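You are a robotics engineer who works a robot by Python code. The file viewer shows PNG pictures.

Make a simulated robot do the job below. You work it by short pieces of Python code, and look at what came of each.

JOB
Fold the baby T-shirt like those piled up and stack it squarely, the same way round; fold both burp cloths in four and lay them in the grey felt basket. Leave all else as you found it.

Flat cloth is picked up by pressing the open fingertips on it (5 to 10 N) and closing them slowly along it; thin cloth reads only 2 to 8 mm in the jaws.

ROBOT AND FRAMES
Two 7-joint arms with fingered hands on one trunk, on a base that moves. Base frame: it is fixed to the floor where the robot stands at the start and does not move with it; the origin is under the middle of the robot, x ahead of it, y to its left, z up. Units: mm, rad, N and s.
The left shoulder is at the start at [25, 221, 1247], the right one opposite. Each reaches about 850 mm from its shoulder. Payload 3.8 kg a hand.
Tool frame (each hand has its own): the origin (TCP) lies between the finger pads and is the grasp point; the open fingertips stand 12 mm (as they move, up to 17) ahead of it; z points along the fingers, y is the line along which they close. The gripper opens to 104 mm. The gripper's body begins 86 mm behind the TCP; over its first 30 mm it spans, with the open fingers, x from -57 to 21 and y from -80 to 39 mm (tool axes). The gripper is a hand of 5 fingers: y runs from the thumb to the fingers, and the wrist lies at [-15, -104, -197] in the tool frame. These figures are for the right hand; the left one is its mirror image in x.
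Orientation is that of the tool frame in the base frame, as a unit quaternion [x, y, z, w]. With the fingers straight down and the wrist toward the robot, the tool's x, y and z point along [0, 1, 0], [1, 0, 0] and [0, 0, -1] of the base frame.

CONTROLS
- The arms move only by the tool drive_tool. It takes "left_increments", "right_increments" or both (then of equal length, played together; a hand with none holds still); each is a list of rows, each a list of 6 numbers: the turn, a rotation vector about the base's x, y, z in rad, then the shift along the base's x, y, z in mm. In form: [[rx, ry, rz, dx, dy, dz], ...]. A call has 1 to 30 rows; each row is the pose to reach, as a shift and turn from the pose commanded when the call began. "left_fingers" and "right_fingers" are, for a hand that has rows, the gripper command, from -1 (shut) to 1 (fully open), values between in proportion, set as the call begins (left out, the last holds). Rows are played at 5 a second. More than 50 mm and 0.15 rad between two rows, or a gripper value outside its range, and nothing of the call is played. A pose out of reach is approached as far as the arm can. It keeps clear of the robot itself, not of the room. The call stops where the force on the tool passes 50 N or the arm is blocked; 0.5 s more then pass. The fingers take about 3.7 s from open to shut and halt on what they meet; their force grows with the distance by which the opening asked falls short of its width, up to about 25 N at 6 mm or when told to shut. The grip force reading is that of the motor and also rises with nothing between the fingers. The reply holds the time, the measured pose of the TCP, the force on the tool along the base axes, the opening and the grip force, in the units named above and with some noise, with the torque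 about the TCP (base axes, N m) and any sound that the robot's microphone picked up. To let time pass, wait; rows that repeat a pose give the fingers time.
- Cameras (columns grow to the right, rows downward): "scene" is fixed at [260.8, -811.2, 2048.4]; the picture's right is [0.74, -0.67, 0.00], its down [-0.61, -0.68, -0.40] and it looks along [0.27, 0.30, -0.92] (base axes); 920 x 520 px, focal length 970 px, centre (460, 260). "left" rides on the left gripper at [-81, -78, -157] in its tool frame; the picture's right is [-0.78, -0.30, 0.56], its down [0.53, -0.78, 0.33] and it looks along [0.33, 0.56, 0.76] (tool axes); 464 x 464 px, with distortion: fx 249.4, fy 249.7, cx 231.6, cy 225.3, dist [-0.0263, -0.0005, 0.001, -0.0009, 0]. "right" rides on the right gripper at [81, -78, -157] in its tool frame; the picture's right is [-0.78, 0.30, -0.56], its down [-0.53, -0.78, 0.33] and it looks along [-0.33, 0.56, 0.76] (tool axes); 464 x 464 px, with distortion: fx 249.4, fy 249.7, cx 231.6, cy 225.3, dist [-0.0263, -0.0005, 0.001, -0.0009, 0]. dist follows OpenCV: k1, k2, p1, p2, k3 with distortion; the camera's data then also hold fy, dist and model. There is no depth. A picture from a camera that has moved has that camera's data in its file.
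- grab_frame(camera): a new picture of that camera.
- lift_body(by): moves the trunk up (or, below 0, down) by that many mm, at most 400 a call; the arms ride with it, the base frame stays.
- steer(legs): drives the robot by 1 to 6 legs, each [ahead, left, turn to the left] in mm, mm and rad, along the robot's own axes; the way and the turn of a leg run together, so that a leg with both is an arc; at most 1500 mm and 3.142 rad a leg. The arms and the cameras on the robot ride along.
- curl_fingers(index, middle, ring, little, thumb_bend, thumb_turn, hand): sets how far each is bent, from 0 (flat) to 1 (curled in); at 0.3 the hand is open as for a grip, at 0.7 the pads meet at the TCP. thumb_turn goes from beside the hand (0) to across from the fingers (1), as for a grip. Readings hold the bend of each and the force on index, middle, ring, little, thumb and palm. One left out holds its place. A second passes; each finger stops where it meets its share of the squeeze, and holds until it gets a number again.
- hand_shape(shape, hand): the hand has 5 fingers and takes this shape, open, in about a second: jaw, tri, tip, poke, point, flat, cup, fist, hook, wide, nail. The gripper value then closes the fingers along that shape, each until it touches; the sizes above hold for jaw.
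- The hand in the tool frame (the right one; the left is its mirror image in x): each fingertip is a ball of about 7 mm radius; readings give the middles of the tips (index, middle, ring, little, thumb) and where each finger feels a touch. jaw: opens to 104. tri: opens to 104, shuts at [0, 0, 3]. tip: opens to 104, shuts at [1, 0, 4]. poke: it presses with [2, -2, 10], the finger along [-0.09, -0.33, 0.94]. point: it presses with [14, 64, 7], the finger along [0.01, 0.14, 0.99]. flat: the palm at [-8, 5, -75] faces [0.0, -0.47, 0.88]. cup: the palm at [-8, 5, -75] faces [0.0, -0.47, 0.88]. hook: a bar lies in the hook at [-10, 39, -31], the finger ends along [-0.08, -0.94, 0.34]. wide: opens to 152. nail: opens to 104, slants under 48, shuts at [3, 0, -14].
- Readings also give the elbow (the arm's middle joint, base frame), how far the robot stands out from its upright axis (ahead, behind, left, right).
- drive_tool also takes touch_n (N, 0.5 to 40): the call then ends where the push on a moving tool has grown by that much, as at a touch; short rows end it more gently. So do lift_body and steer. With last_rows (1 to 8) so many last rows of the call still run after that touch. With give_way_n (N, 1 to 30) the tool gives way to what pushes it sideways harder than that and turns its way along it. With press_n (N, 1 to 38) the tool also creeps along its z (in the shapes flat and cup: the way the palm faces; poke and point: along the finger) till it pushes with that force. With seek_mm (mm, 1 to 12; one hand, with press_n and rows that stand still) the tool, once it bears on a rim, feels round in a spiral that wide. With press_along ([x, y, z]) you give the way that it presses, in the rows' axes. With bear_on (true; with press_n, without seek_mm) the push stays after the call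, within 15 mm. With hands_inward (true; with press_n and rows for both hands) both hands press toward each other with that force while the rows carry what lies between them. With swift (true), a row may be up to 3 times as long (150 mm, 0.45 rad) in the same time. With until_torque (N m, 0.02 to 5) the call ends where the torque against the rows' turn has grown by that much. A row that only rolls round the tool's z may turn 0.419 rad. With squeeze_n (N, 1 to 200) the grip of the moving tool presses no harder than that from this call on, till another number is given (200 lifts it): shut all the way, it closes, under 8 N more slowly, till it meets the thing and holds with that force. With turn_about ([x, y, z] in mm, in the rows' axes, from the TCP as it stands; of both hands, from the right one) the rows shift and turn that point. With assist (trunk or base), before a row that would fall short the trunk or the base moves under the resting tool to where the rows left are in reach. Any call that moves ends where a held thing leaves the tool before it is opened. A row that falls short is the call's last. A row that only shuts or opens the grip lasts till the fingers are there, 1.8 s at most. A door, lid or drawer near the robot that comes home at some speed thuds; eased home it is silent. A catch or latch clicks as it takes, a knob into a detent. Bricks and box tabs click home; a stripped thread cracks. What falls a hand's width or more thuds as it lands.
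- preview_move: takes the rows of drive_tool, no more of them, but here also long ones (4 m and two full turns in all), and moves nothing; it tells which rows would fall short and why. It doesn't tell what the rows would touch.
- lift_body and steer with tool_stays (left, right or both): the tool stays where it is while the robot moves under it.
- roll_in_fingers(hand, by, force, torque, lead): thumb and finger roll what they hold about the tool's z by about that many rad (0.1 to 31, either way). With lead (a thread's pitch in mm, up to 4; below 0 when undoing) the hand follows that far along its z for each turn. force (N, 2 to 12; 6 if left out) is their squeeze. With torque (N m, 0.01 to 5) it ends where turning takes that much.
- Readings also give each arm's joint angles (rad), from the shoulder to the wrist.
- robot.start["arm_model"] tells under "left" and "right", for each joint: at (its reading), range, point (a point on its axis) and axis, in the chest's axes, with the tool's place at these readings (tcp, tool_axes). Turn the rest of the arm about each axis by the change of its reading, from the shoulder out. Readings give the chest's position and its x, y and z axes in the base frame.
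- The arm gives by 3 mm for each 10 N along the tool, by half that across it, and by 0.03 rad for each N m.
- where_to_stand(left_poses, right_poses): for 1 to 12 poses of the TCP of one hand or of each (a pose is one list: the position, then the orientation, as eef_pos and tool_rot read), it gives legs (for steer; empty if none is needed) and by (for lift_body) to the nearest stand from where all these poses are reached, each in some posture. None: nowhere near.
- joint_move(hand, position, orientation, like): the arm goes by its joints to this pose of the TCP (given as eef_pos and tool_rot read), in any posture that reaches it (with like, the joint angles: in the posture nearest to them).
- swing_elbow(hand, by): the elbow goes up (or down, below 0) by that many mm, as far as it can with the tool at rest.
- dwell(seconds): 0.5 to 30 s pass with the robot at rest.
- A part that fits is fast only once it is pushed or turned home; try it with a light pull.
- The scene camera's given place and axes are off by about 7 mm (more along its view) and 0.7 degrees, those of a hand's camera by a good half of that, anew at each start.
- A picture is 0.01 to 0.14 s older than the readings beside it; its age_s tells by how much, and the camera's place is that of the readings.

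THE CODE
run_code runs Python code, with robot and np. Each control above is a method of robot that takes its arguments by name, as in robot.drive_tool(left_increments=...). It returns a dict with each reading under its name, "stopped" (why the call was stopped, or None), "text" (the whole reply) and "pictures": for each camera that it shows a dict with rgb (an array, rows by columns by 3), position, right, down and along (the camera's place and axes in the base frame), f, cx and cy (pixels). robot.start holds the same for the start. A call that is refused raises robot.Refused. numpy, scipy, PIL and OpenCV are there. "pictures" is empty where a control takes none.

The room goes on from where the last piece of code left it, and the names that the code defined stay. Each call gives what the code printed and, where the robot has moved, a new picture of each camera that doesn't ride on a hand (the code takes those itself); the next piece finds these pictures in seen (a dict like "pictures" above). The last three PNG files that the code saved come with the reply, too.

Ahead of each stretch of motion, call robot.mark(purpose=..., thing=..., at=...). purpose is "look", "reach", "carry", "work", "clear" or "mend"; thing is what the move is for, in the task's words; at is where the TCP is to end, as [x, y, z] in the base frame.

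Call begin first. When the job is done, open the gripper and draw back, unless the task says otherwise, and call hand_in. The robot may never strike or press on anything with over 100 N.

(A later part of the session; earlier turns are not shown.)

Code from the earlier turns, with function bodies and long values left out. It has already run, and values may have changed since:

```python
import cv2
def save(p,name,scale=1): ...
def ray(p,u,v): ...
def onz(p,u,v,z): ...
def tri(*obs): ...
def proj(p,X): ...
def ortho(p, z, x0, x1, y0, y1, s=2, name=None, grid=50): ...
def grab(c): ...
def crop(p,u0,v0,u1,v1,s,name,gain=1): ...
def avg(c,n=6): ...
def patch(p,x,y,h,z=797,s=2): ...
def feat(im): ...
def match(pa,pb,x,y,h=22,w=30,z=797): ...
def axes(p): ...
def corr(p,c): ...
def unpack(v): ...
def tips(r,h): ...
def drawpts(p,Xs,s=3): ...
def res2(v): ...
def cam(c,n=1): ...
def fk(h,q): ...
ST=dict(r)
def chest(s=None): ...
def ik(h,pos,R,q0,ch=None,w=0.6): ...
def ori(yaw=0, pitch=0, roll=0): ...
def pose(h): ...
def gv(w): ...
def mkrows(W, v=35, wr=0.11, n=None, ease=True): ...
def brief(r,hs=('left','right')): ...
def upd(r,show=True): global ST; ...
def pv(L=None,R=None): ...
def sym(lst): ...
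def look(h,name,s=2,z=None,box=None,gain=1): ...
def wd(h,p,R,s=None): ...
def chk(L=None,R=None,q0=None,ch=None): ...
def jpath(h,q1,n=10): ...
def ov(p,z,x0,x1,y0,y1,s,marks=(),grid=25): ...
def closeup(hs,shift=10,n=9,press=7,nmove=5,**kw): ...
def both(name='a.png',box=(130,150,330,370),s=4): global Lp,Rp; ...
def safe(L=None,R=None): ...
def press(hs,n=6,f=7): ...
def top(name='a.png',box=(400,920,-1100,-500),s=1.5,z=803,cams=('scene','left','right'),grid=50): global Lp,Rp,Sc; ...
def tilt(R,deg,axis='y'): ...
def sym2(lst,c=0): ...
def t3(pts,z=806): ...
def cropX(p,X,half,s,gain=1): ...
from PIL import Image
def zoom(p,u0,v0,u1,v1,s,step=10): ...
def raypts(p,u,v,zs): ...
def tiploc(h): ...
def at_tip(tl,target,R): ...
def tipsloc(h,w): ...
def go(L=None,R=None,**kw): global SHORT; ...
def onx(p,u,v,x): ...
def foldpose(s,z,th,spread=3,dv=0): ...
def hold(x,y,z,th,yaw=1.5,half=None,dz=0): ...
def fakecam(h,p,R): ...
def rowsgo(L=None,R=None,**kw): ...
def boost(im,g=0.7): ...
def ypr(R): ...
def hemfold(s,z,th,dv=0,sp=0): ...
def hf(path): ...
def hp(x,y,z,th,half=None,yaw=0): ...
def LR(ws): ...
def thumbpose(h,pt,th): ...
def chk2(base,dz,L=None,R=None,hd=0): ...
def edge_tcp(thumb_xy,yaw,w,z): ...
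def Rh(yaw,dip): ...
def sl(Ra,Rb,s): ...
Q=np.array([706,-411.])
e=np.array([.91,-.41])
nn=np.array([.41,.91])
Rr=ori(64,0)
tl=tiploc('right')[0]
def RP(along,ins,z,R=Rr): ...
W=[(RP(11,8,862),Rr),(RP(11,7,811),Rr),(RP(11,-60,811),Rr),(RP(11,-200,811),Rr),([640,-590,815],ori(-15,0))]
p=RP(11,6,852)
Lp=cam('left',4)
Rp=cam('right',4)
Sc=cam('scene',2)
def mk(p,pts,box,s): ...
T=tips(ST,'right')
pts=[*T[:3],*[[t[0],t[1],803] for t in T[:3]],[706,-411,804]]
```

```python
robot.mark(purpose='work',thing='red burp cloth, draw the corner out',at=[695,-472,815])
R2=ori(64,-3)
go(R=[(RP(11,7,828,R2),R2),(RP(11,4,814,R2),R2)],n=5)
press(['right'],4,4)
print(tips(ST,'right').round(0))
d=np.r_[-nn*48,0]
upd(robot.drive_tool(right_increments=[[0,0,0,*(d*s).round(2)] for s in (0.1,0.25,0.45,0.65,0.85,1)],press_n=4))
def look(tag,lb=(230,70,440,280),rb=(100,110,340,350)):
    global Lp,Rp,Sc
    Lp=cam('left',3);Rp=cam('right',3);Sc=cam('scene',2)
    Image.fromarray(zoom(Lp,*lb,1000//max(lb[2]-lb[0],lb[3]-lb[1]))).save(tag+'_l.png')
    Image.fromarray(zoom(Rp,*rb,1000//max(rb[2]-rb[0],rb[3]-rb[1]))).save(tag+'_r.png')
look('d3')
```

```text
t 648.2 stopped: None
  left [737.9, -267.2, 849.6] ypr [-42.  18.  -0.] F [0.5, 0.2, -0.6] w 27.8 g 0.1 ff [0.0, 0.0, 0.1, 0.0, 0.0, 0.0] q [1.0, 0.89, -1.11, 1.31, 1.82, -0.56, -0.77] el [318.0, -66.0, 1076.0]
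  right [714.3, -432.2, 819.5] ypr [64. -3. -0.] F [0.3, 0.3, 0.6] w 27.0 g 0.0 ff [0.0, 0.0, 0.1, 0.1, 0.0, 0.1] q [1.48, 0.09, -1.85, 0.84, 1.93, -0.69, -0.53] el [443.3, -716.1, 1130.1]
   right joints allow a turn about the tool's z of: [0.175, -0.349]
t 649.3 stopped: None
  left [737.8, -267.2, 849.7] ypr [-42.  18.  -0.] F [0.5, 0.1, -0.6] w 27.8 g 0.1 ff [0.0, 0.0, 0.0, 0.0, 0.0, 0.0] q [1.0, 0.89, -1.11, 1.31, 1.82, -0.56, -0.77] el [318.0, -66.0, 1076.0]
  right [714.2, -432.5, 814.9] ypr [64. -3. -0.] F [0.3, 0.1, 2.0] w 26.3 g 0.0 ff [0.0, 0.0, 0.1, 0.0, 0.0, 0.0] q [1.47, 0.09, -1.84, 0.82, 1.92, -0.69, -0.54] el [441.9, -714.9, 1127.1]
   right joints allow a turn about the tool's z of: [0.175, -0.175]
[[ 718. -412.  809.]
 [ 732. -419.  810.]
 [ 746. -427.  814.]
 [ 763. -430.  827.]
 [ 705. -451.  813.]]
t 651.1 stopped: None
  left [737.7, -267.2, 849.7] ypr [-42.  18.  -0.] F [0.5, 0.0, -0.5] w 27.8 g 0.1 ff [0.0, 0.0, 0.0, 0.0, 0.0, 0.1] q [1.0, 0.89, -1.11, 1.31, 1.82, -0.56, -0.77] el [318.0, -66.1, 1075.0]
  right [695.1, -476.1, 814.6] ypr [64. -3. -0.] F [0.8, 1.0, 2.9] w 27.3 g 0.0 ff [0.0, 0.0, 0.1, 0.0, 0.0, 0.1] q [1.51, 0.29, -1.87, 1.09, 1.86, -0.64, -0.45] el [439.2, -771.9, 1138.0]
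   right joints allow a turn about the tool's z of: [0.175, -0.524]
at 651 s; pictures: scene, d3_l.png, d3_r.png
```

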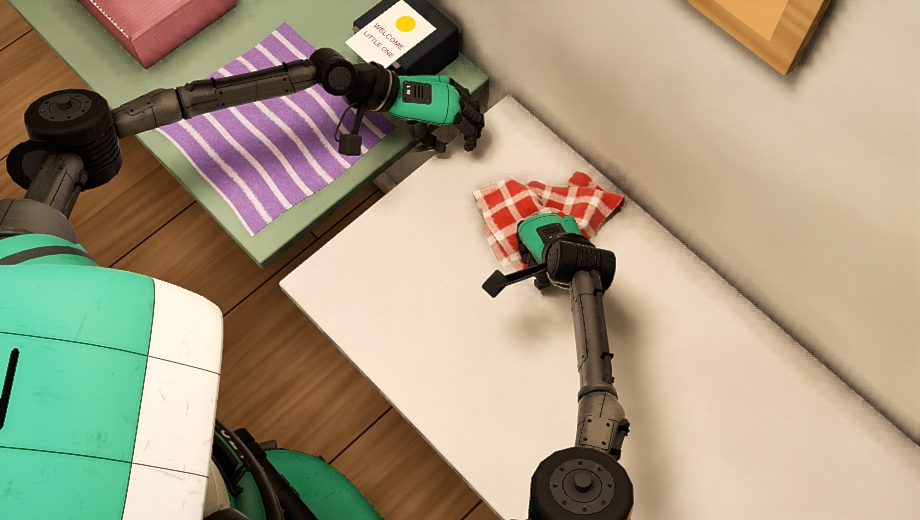

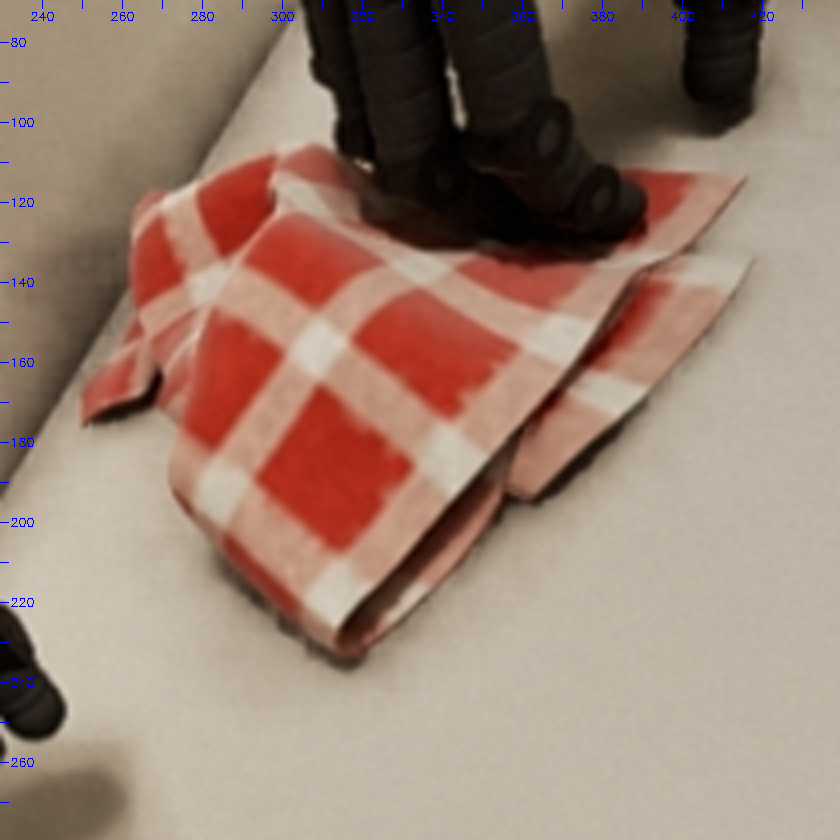

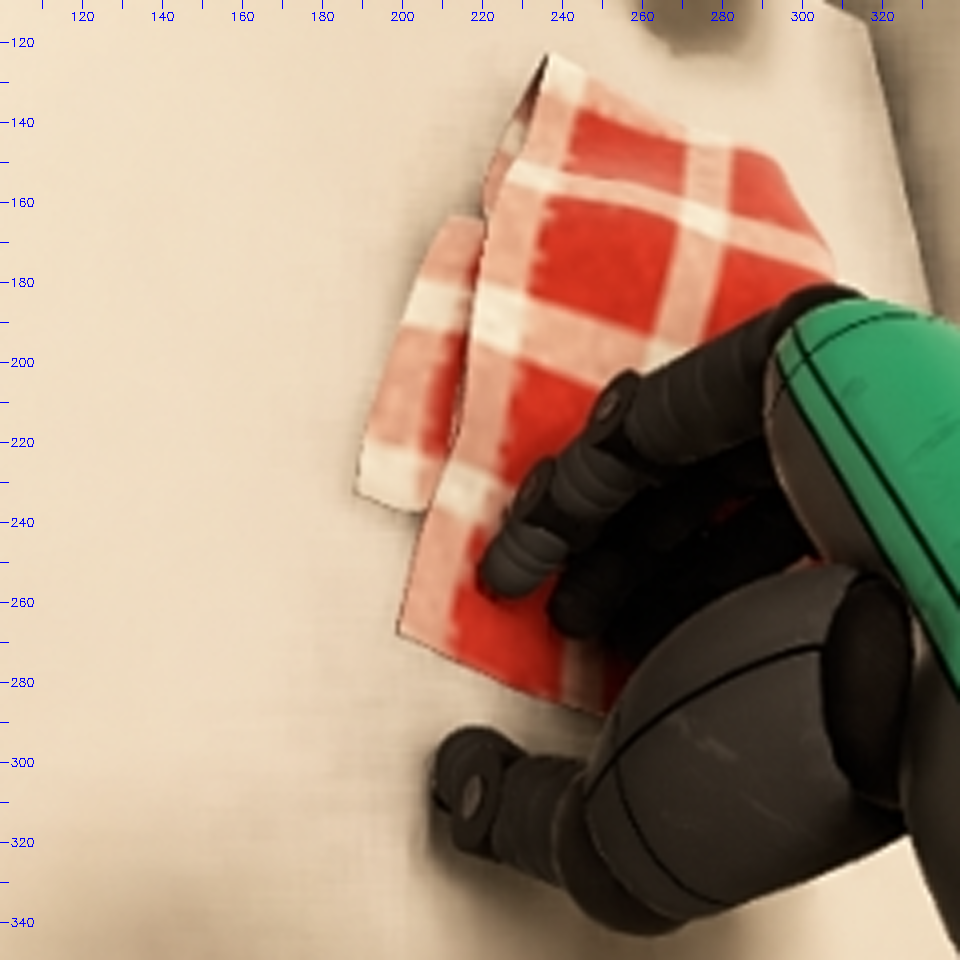

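```python
Lp=cam('left',8);Rp=cam('right',8)
for nm,l,r in [('Q',(416,114),(199,267)),('white corner',(418,134),(188,232)),('low white r',(391,169),(199,189)),('low white l',(383,176),(201,180)),('low left',(361,195),(212,163)),('fold',(314,231),(237,123)),('top w2',(349,191),(218,192)),('top w1',(375,159),(211,233))]:
    print(nm,tri((Lp,*l),(Rp,*r)),onz(Rp,*r,804).round(0),onz(Lp,*l,804).round(0))
Image.fromarray(zoom(Lp,330,100,430,210,10)).save('d4_l.png')
Image.fromarray(zoom(Rp,175,140,265,280,8)).save('d4_r.png')
top('d4_top.png', box=(620,920,-560,-260), s=2.0)
```

```text
Q (array([ 679.9, -469.7,  802.6]), [2.5, 2.5]) [ 677. -470.  804.] [ 682. -469.  804.]
white corner (array([ 671.3, -442.7,  802.5]), [2.9, 2.9]) [ 667. -444.  804.] [ 674. -442.  804.]
low white r (array([ 680.8, -403.4,  803.1]), [2.9, 2.9]) [ 677. -405.  804.] [ 684. -404.  804.]
low white l (array([ 683.3, -394.6,  804.2]), [3.8, 3.8]) [ 679. -396.  804.] [ 688. -396.  804.]
low left (array([ 694.5, -374.1,  804.2]), [3.6, 3.6]) [ 690. -375.  804.] [ 699. -376.  804.]
fold (array([ 715.5, -327.9,  815. ]), [1.4, 1.4]) [ 722. -317.  804.] [ 726. -334.  804.]
top w2 (array([ 714.5, -390.7,  786.3]), [7.0, 7.0]) [ 696. -403.  804.] [ 711. -380.  804.]
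top w1 (array([ 705.9, -433.8,  783.9]), [6.3, 6.3]) [ 688. -442.  804.] [ 701. -417.  804.]
at 651 s; pictures: d4_l.png, d4_r.png, d4_top.png
```

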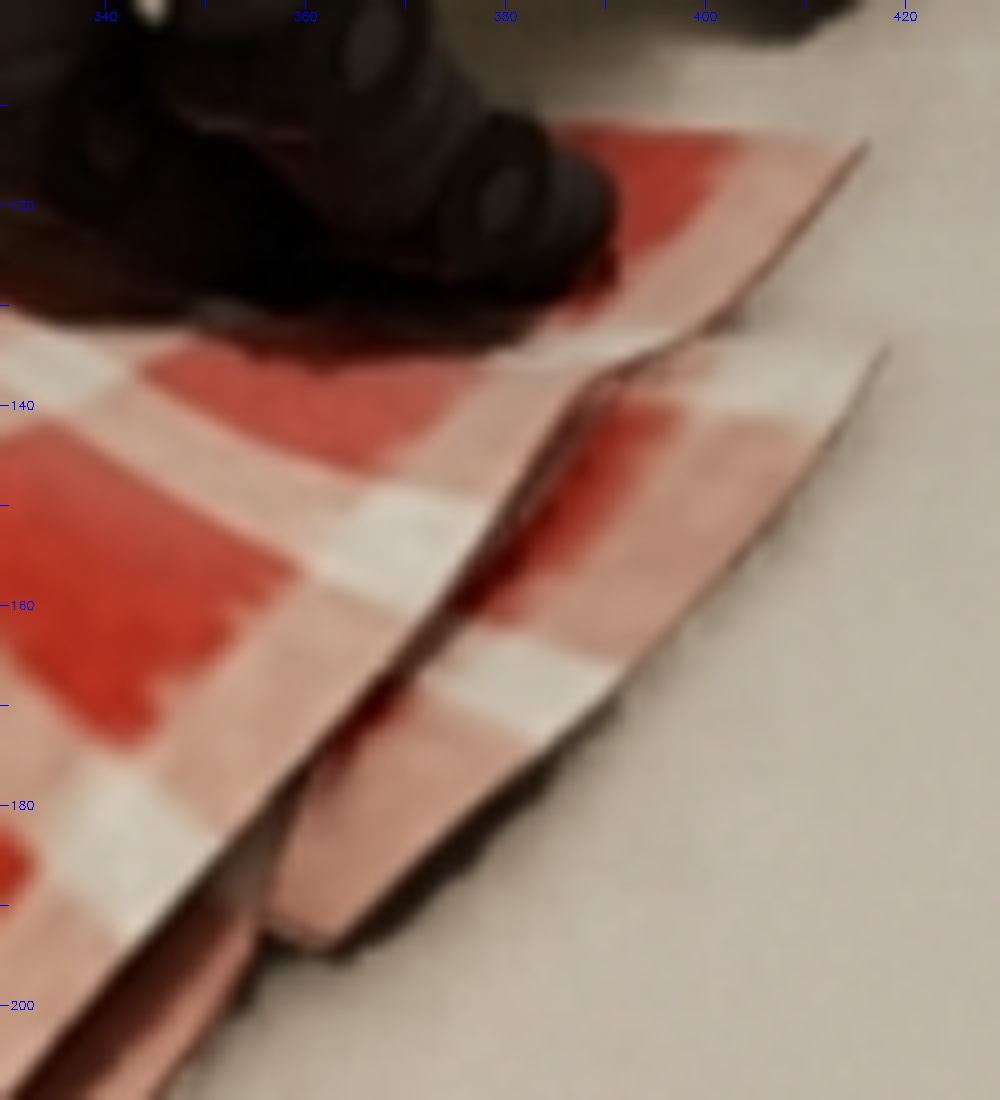

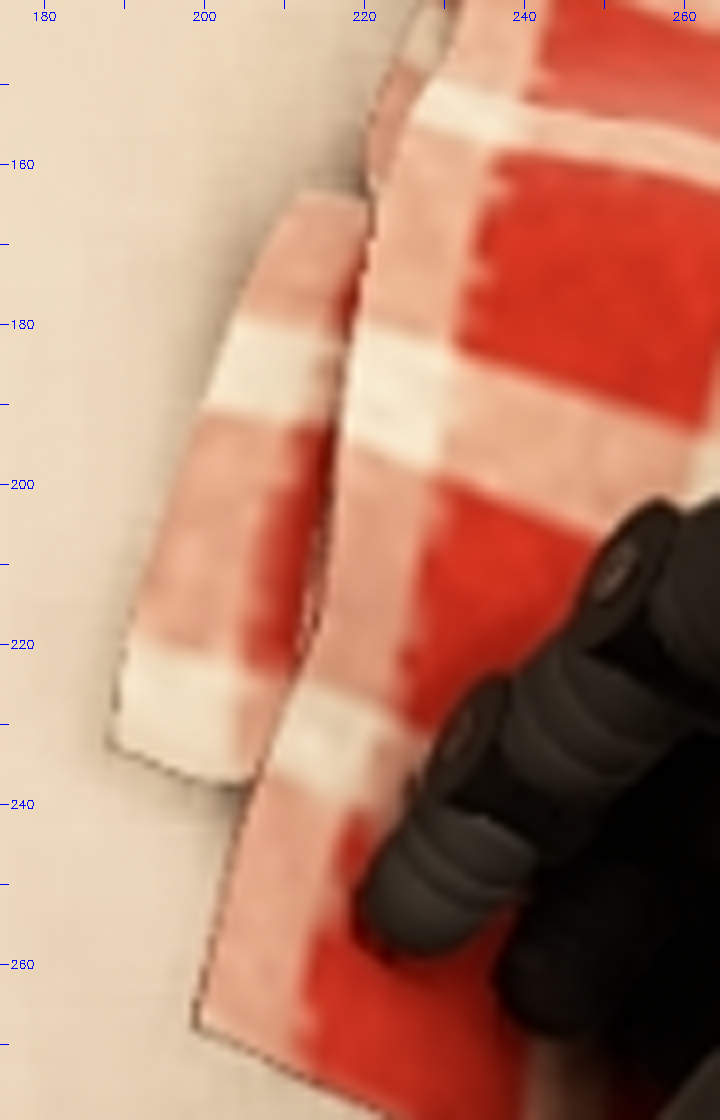

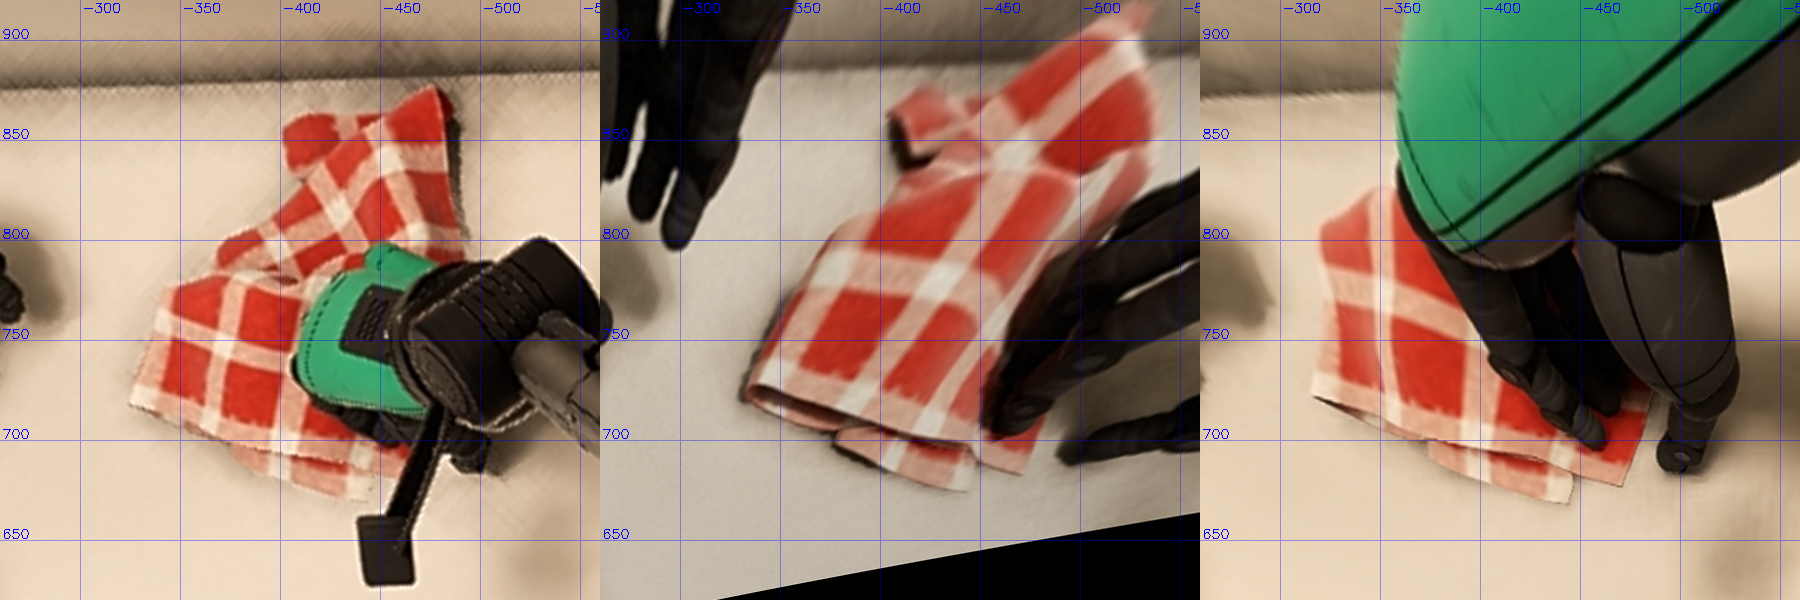

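```python
RLp=ori(-40,38)
tp=np.array([-2,-2,3.])
pin=np.array([677,-429,811.])
W=[(at_tip(tp,[680,-345,868],ori(-41,30)),ori(-41,30)),(at_tip(tp,pin+[-14,16,24],RLp),RLp)]
chk(L=W+[(at_tip(tp,pin,RLp),RLp)]); print(safe(L=W+[(at_tip(tp,pin,RLp),RLp)]))
robot.mark(purpose='reach',thing='red burp cloth, lower corner',at=[677,-429,812])
upd(robot.hand_shape(shape='poke',hand='left'))
print(tiploc('left').round(1))
if safe(L=W): go(L=W,n=10)
print(tips(ST,'left').round(0))
look('d5',lb=(130,120,370,360))
```

```text
l [ 681. -344.  872.] d 451 [ 0.74  0.99 -0.99  1.72  1.47 -0.26 -0.42] 0.0 [ 271.  -45. 1058.]
l [ 664. -411.  839.] d 451 [ 0.44  0.76 -0.78  1.72  1.11 -0.16 -0.34] 0.0 [247. -91. 987.]
l [ 678. -427.  815.] d 476 [ 0.55  0.71 -0.92  1.6   1.13 -0.08 -0.34] 0.0 [ 269. -103.  988.]
True
t 652.7 stopped: None
  left [737.7, -267.1, 849.7] ypr [-42.  18.  -0.] F [0.4, 0.2, -0.5] w 0.0 g 0.0 ff [0.0, 0.0, 0.0, 0.0, 0.1, 0.1] q [1.0, 0.89, -1.11, 1.31, 1.82, -0.56, -0.77] el [317.8, -65.8, 1076.1]
  right [695.1, -476.0, 814.6] ypr [64. -3. -0.] F [1.0, 1.0, 2.8] w 27.3 g 0.1 ff [0.0, 0.0, 0.1, 0.0, 0.1, 0.0] q [1.51, 0.29, -1.87, 1.09, 1.86, -0.64, -0.45] el [439.2, -771.9, 1138.0]
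[[ -1.5   1.    2.9]
 [  8.7  -4.5 -42. ]
 [ 25.6  -7.3 -48.6]
 [ 37.9  -7.4 -55.1]
 [-13.8   1.7 -35.9]]
t 655.5 stopped: None
  left [663.8, -411.6, 838.4] ypr [-40.  38.   0.] F [1.2, 0.5, -1.2] w 0.0 g 0.0 ff [0.0, 0.1, 0.1, 0.0, 0.0, 0.1] q [0.52, 0.81, -0.9, 1.72, 0.91, -0.09, -0.07] el [257.0, -81.0, 1002.0]
  right [695.0, -476.5, 814.7] ypr [64. -3. -0.] F [0.3, -0.5, 4.1] w 27.0 g 0.1 ff [0.0, 0.0, 0.0, 0.0, 0.0, 0.1] q [1.51, 0.29, -1.87, 1.09, 1.86, -0.64, -0.45] el [439.2, -771.9, 1138.0]
   left joints allow a turn about the tool's z of: [0.0, -0.698]
[[ 663. -414.  836.]
 [ 644. -383.  873.]
 [ 650. -367.  877.]
 [ 654. -355.  881.]
 [ 639. -398.  869.]]
at 655 s; pictures: scene, d5_l.png, d5_r.png
```

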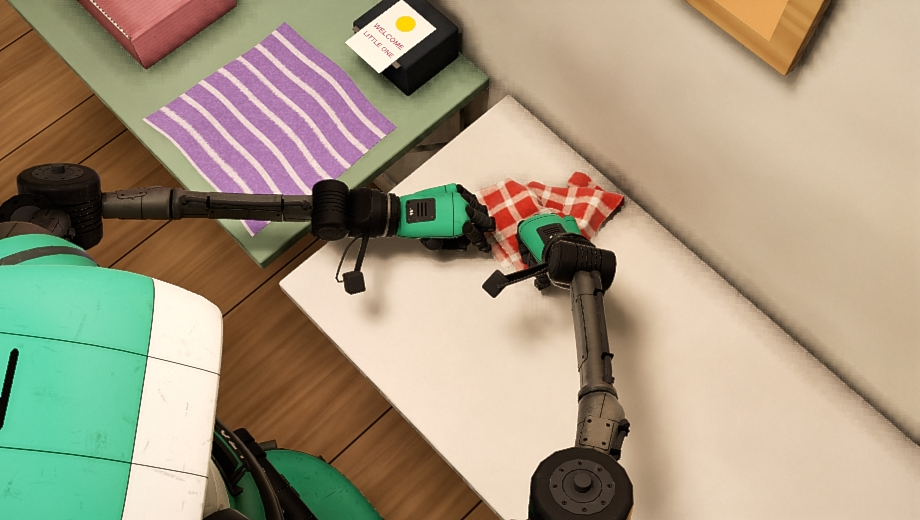

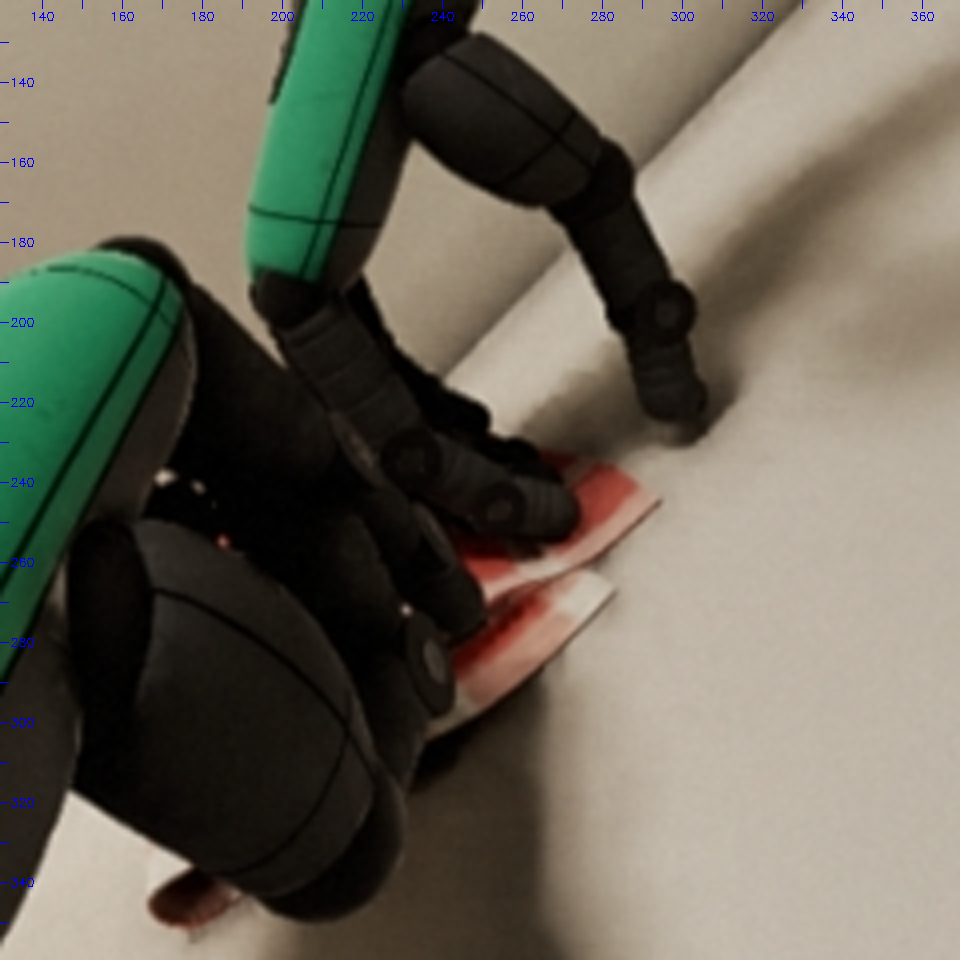

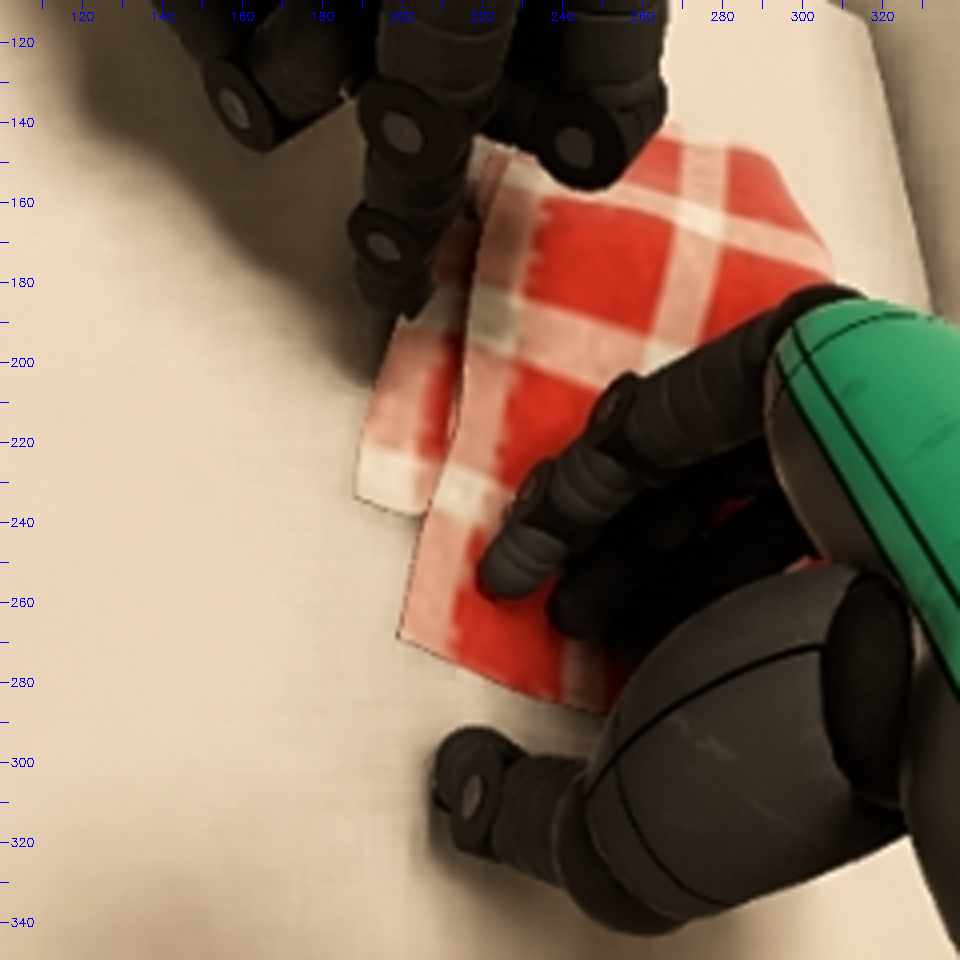

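```python
for nm,l in [('W',(283,268)),('W inner',(272,262)),('edge',(262,286)),('Q',(295,245)),('white1',(240,302))]:
    print(nm,onz(Lp,*l,803).round(1))
print(tri((Lp,283,268),(Rp,188,233)),tri((Lp,295,245),(Rp,199,268)))
T=tips(ST,'left');print(proj(Lp,T[0]),proj(Rp,T[0]), proj(Lp,tips(ST,'right')[0]))
print(tri((Lp,243,271),(Rp,198,179)))
```

```text
W [ 674.  -445.8  803. ]
W inner [ 696. -450.  803.]
edge [ 682.  -422.9  803. ]
Q [ 683.1 -474.   803. ]
white1 [ 693.6 -401.2  803. ]
(array([ 667.6, -444.4,  805.9]), [1.3, 1.3]) (array([ 676. , -471.1,  806.4]), [0.9, 0.9])
(array(242.0648), array(270.2816)) (array(201.2367), array(178.4333)) (array(270.752), array(252.5254))
(array([ 661.6, -414.4,  835.2]), [0.6, 0.6])
at 655 s; pictures: none, as the robot has not moved
```

```python
tp=tiploc('left')[0]
go(L=[(at_tip(tp,[676,-431,821],RLp),RLp),(at_tip(tp,[678,-433,812],RLp),RLp)],n=5)
robot.mark(purpose='work',thing='red burp cloth, draw the edge open',at=[670,-600,815])
upd(robot.drive_tool(left_increments=[[0]*6]*4,right_increments=[[0]*6]*4,press_n=4,press_along=[0,0,-1]))
print(tips(ST,'left')[0].round(1))
d=np.array([-24,-120,0.]);ss=[0.04,0.12,0.24,0.38,0.52,0.66,0.8,0.92,1]
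upd(robot.drive_tool(left_increments=[[0]*6]*len(ss),right_increments=[[0,0,round(0.14*s,4),*(d*s).round(2)] for s in ss],press_n=4,press_along=[0,0,-1]))
look('d6',lb=(170,110,410,350),rb=(100,40,380,350))
```

```text
t 656.8 stopped: None
  left [678.9, -430.2, 815.3] ypr [-40.  38.   0.] F [1.1, 0.5, -1.2] w 0.0 g 0.1 ff [0.0, 0.0, 0.0, 0.1, 0.1, 0.0] q [0.58, 0.72, -0.97, 1.6, 0.91, -0.06, -0.09] el [275.2, -100.8, 993.0]
  right [694.9, -476.5, 814.4] ypr [64. -3. -0.] F [0.2, -0.3, 3.3] w 27.8 g 0.0 ff [0.0, 0.0, 0.0, 0.0, 0.0, 0.0] q [1.51, 0.29, -1.87, 1.09, 1.86, -0.64, -0.45] el [439.2, -771.9, 1138.0]
   left joints allow a turn about the tool's z of: [0.0, -0.698]
t 658.1 stopped: None
  left [678.4, -430.4, 812.9] ypr [-40.  38.   0.] F [0.2, 0.9, 4.2] w 0.0 g 0.1 ff [0.0, 0.1, 0.0, 0.1, 0.0, 0.0] q [0.59, 0.72, -0.98, 1.59, 0.91, -0.05, -0.09] el [275.9, -102.0, 993.1]
  right [694.6, -476.4, 814.6] ypr [64. -3. -0.] F [1.1, -0.5, 4.1] w 27.0 g 0.0 ff [0.0, 0.1, 0.0, 0.1, 0.0, 0.1] q [1.51, 0.29, -1.87, 1.09, 1.86, -0.64, -0.45] el [439.2, -771.9, 1138.0]
   left joints allow a turn about the tool's z of: [0.0, -0.698] | right joints allow a turn about the tool's z of: [0.175, -0.524]
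[ 679.3 -433.8  812. ]
t 660.4 stopped: None
  left [679.0, -430.8, 812.7] ypr [-40.  38.   0.] F [1.0, 0.0, 3.3] w 0.0 g 0.0 ff [0.1, 0.0, 0.0, 0.0, 0.0, 0.0] q [0.59, 0.72, -0.98, 1.58, 0.91, -0.04, -0.09] el [275.9, -102.0, 993.1]
  right [670.0, -596.1, 813.5] ypr [72. -3. -0.] F [1.1, 0.4, 2.1] w 28.1 g 0.0 ff [0.1, 0.1, 0.0, 0.0, 0.1, 0.1] q [1.44, 0.64, -1.75, 1.3, 1.91, -0.75, -0.81] el [401.9, -867.0, 1130.9]
   left joints allow a turn about the tool's z of: [0.0, -0.698] | right joints allow a turn about the tool's z of: [0.349, -0.873]
at 660 s; pictures: scene, d6_l.png, d6_r.png
```

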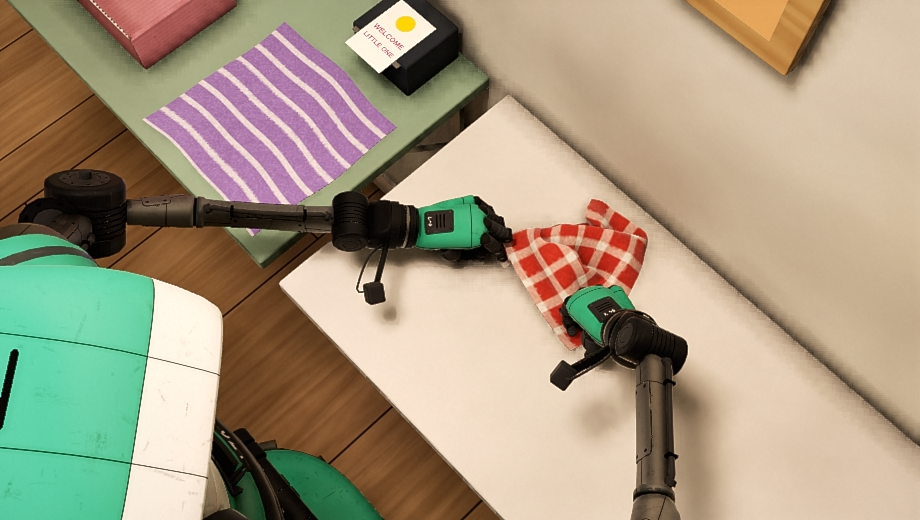

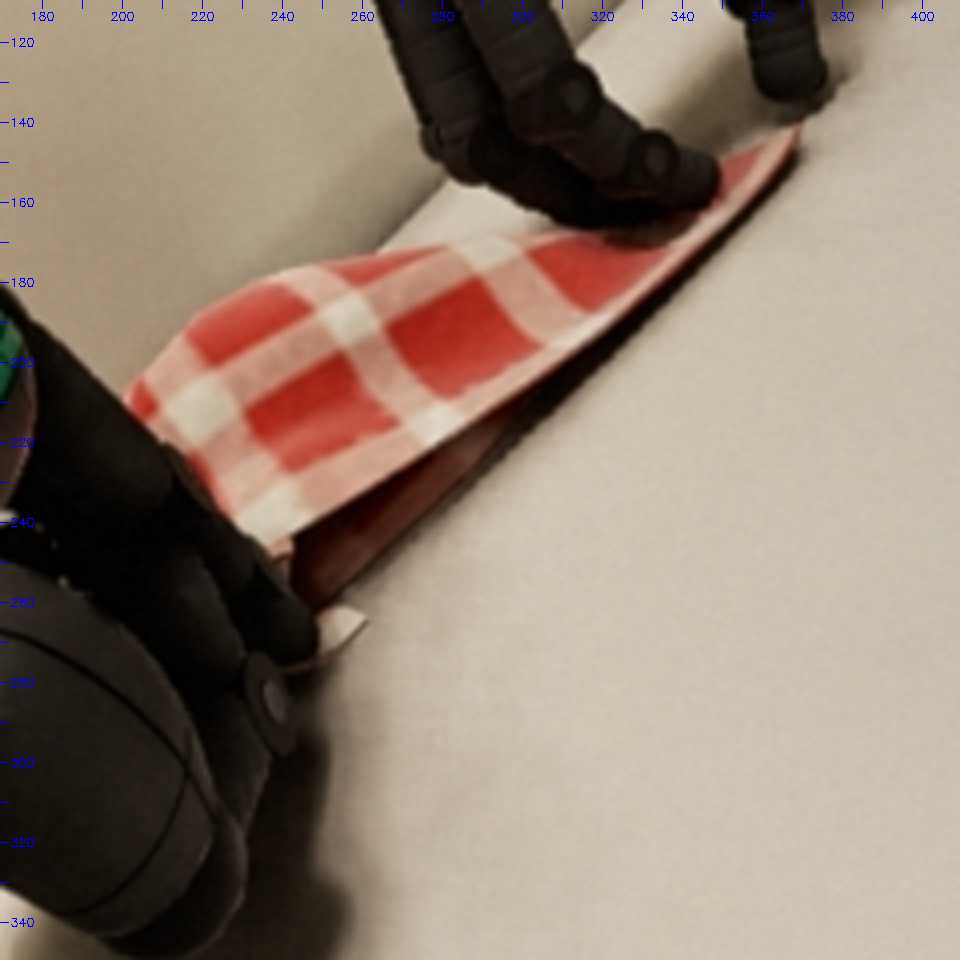

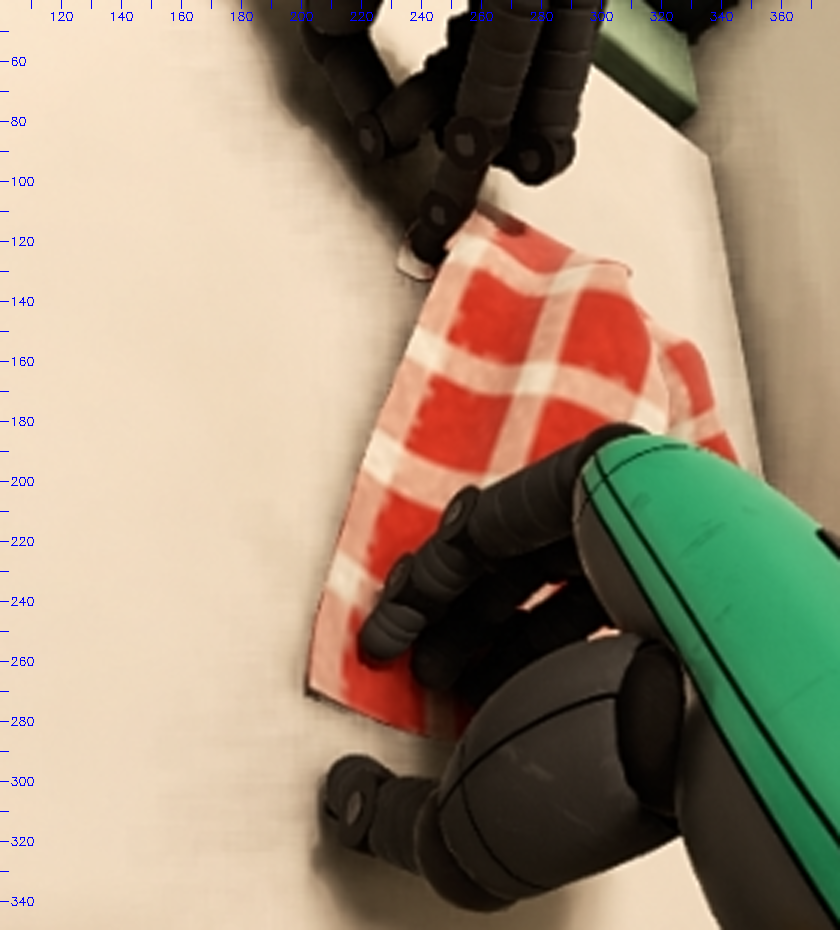

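```python
Lp=cam('left',8);Rp=cam('right',8);Sc=cam('scene',6)
im=zoom(Lp,215,190,325,290,9); im=(255*(im/255.)**0.55).astype(np.uint8)
Image.fromarray(im).save('d7_l.png')
Image.fromarray(zoom(Rp,215,90,325,180,10)).save('d7_r.png')
Image.fromarray(zoom(Sc,490,185,660,360,6)).save('d7_s.png')
print(ST['left_force'] if 'left_force' in ST else [k for k in ST])
```

```text
['stopped', 'text', 'time', 'left_eef_pos', 'left_tool_rot', 'left_ft_force', 'left_moment', 'left_width', 'left_grasp_force', 'left_shape', 'left_bend', 'left_finger forces', 'left_fingertips', 'left_joint angles', 'left_elbow', 'right_eef_pos', 'right_tool_rot', 'right_ft_force', 'right_moment', 'right_width', 'right_grasp_force', 'right_shape', 'right_bend', 'right_finger forces', 'right_fingertips', 'right_joint angles', 'right_elbow', "left joints allow a turn about the tool's z of", "right joints allow a turn about the tool's z of", 'trunk travel left (down, up)', 'robot x, y, heading', 'stands out', 'chest position', 'chest axes', 'pictures']
at 660 s; pictures: d7_l.png, d7_r.png, d7_s.png
```

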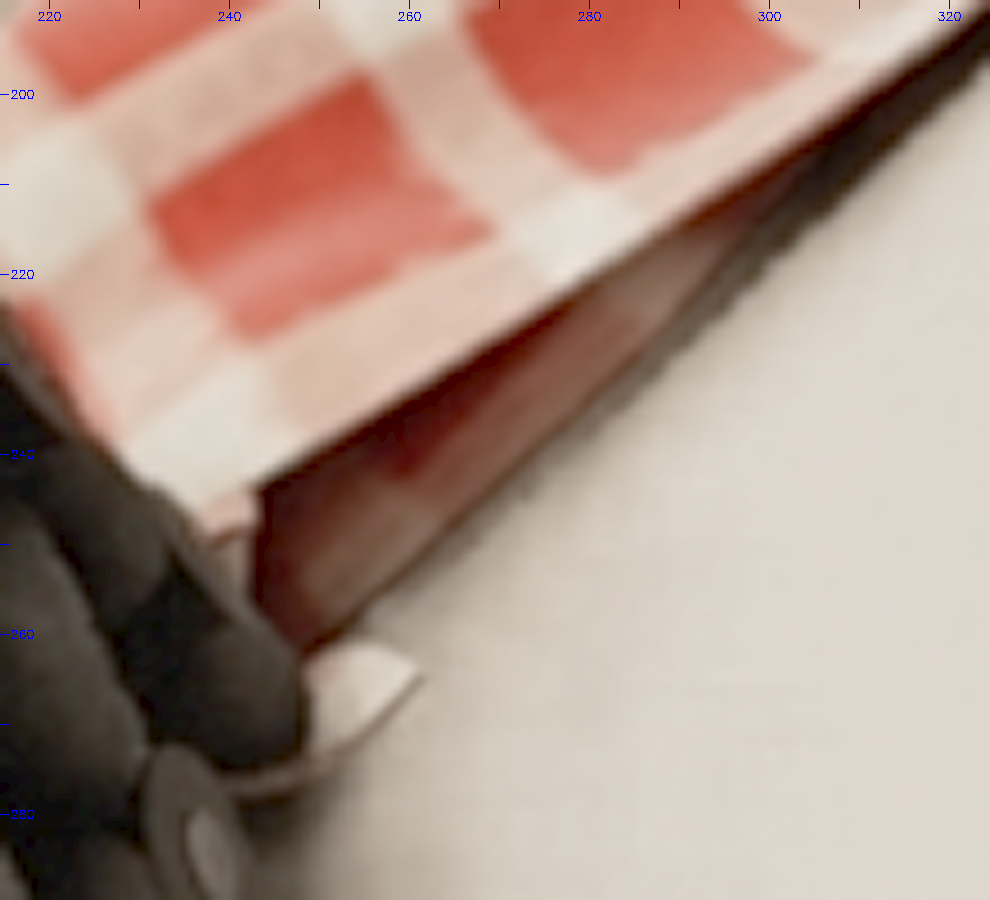

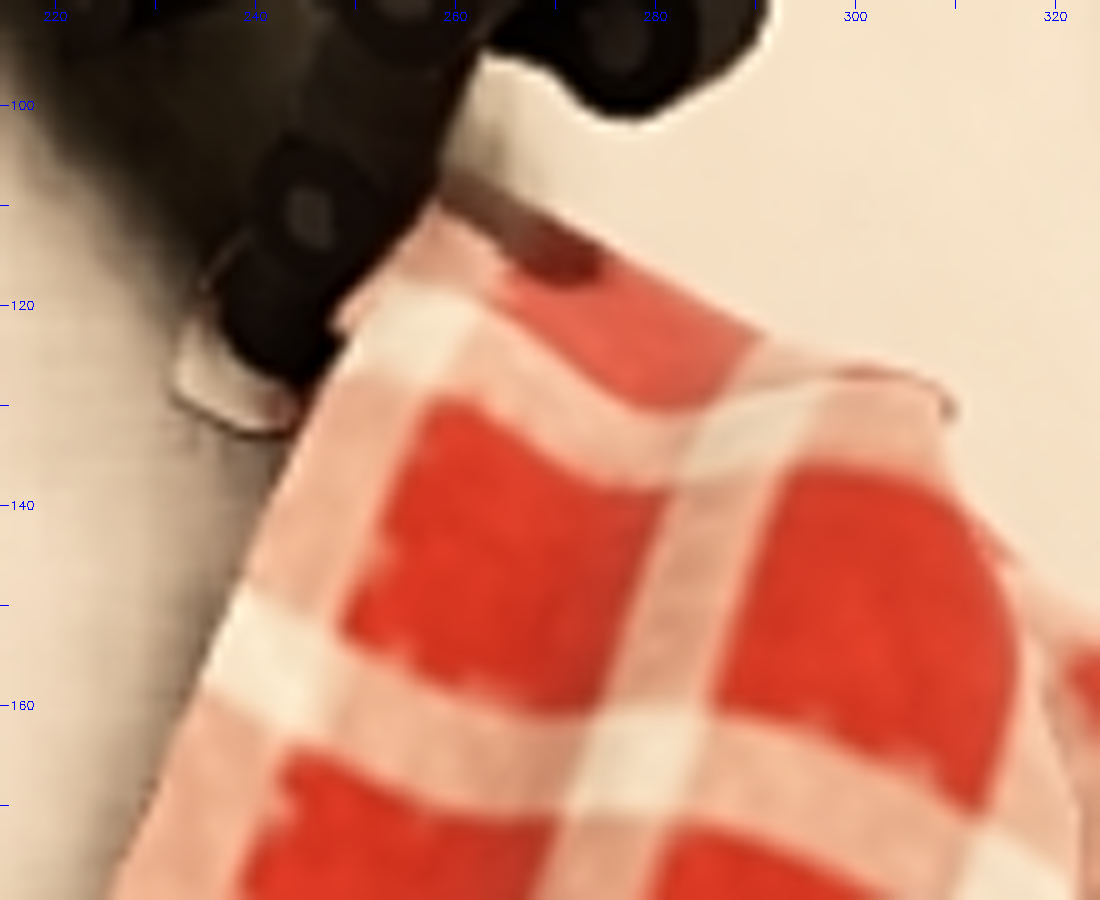

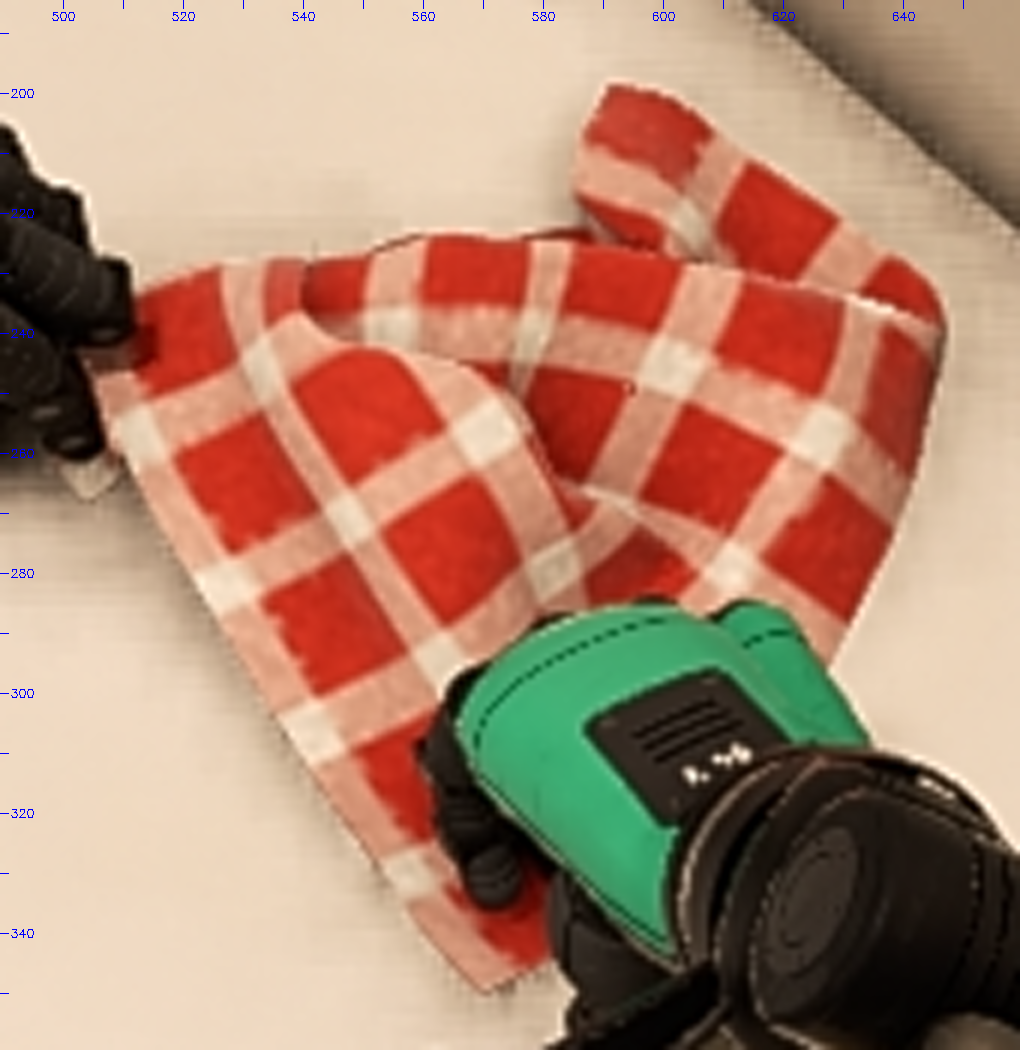

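```python
robot.mark(purpose='work',thing='red burp cloth, draw the edge open',at=[630,-630,815])
dl=np.array([-55,62,0.]);dr=np.array([-38,-36,0.]);ss=[0.05,0.15,0.3,0.46,0.62,0.78,0.92,1]
upd(robot.drive_tool(left_increments=[[0,0,0,*(dl*s).round(2)] for s in ss],right_increments=[[0,0,round(0.14*s,4),*(dr*s).round(2)] for s in ss],press_n=4,press_along=[0,0,-1]))
look('d8',lb=(170,110,410,350),rb=(130,20,410,330))
print(tips(ST,'left')[0],tips(ST,'right')[0])
```

```text
t 662.5 stopped: None
  left [624.4, -368.7, 812.5] ypr [-40.  38.   0.] F [2.2, -0.2, 4.1] w 0.0 g 0.0 ff [0.4, 0.0, 0.0, 0.0, 0.0, 0.1] q [0.47, 0.98, -0.99, 1.77, 0.94, 0.08, -0.05] el [232.0, -47.0, 1028.8]
  right [633.3, -631.1, 814.7] ypr [80. -3. -0.] F [1.3, 0.9, 4.9] w 26.0 g 0.1 ff [0.1, 0.0, 0.0, 0.1, 0.1, 0.1] q [1.41, 0.78, -1.71, 1.44, 1.94, -0.81, -0.97] el [377.0, -903.1, 1130.9]
   left joints allow a turn about the tool's z of: [0.0, 0.0] | right joints allow a turn about the tool's z of: [0.349, -2.094]
[ 624.6356 -371.5021  810.6177] [ 630.679  -610.35    809.2542]
at 663 s; pictures: scene, d8_l.png, d8_r.png
```

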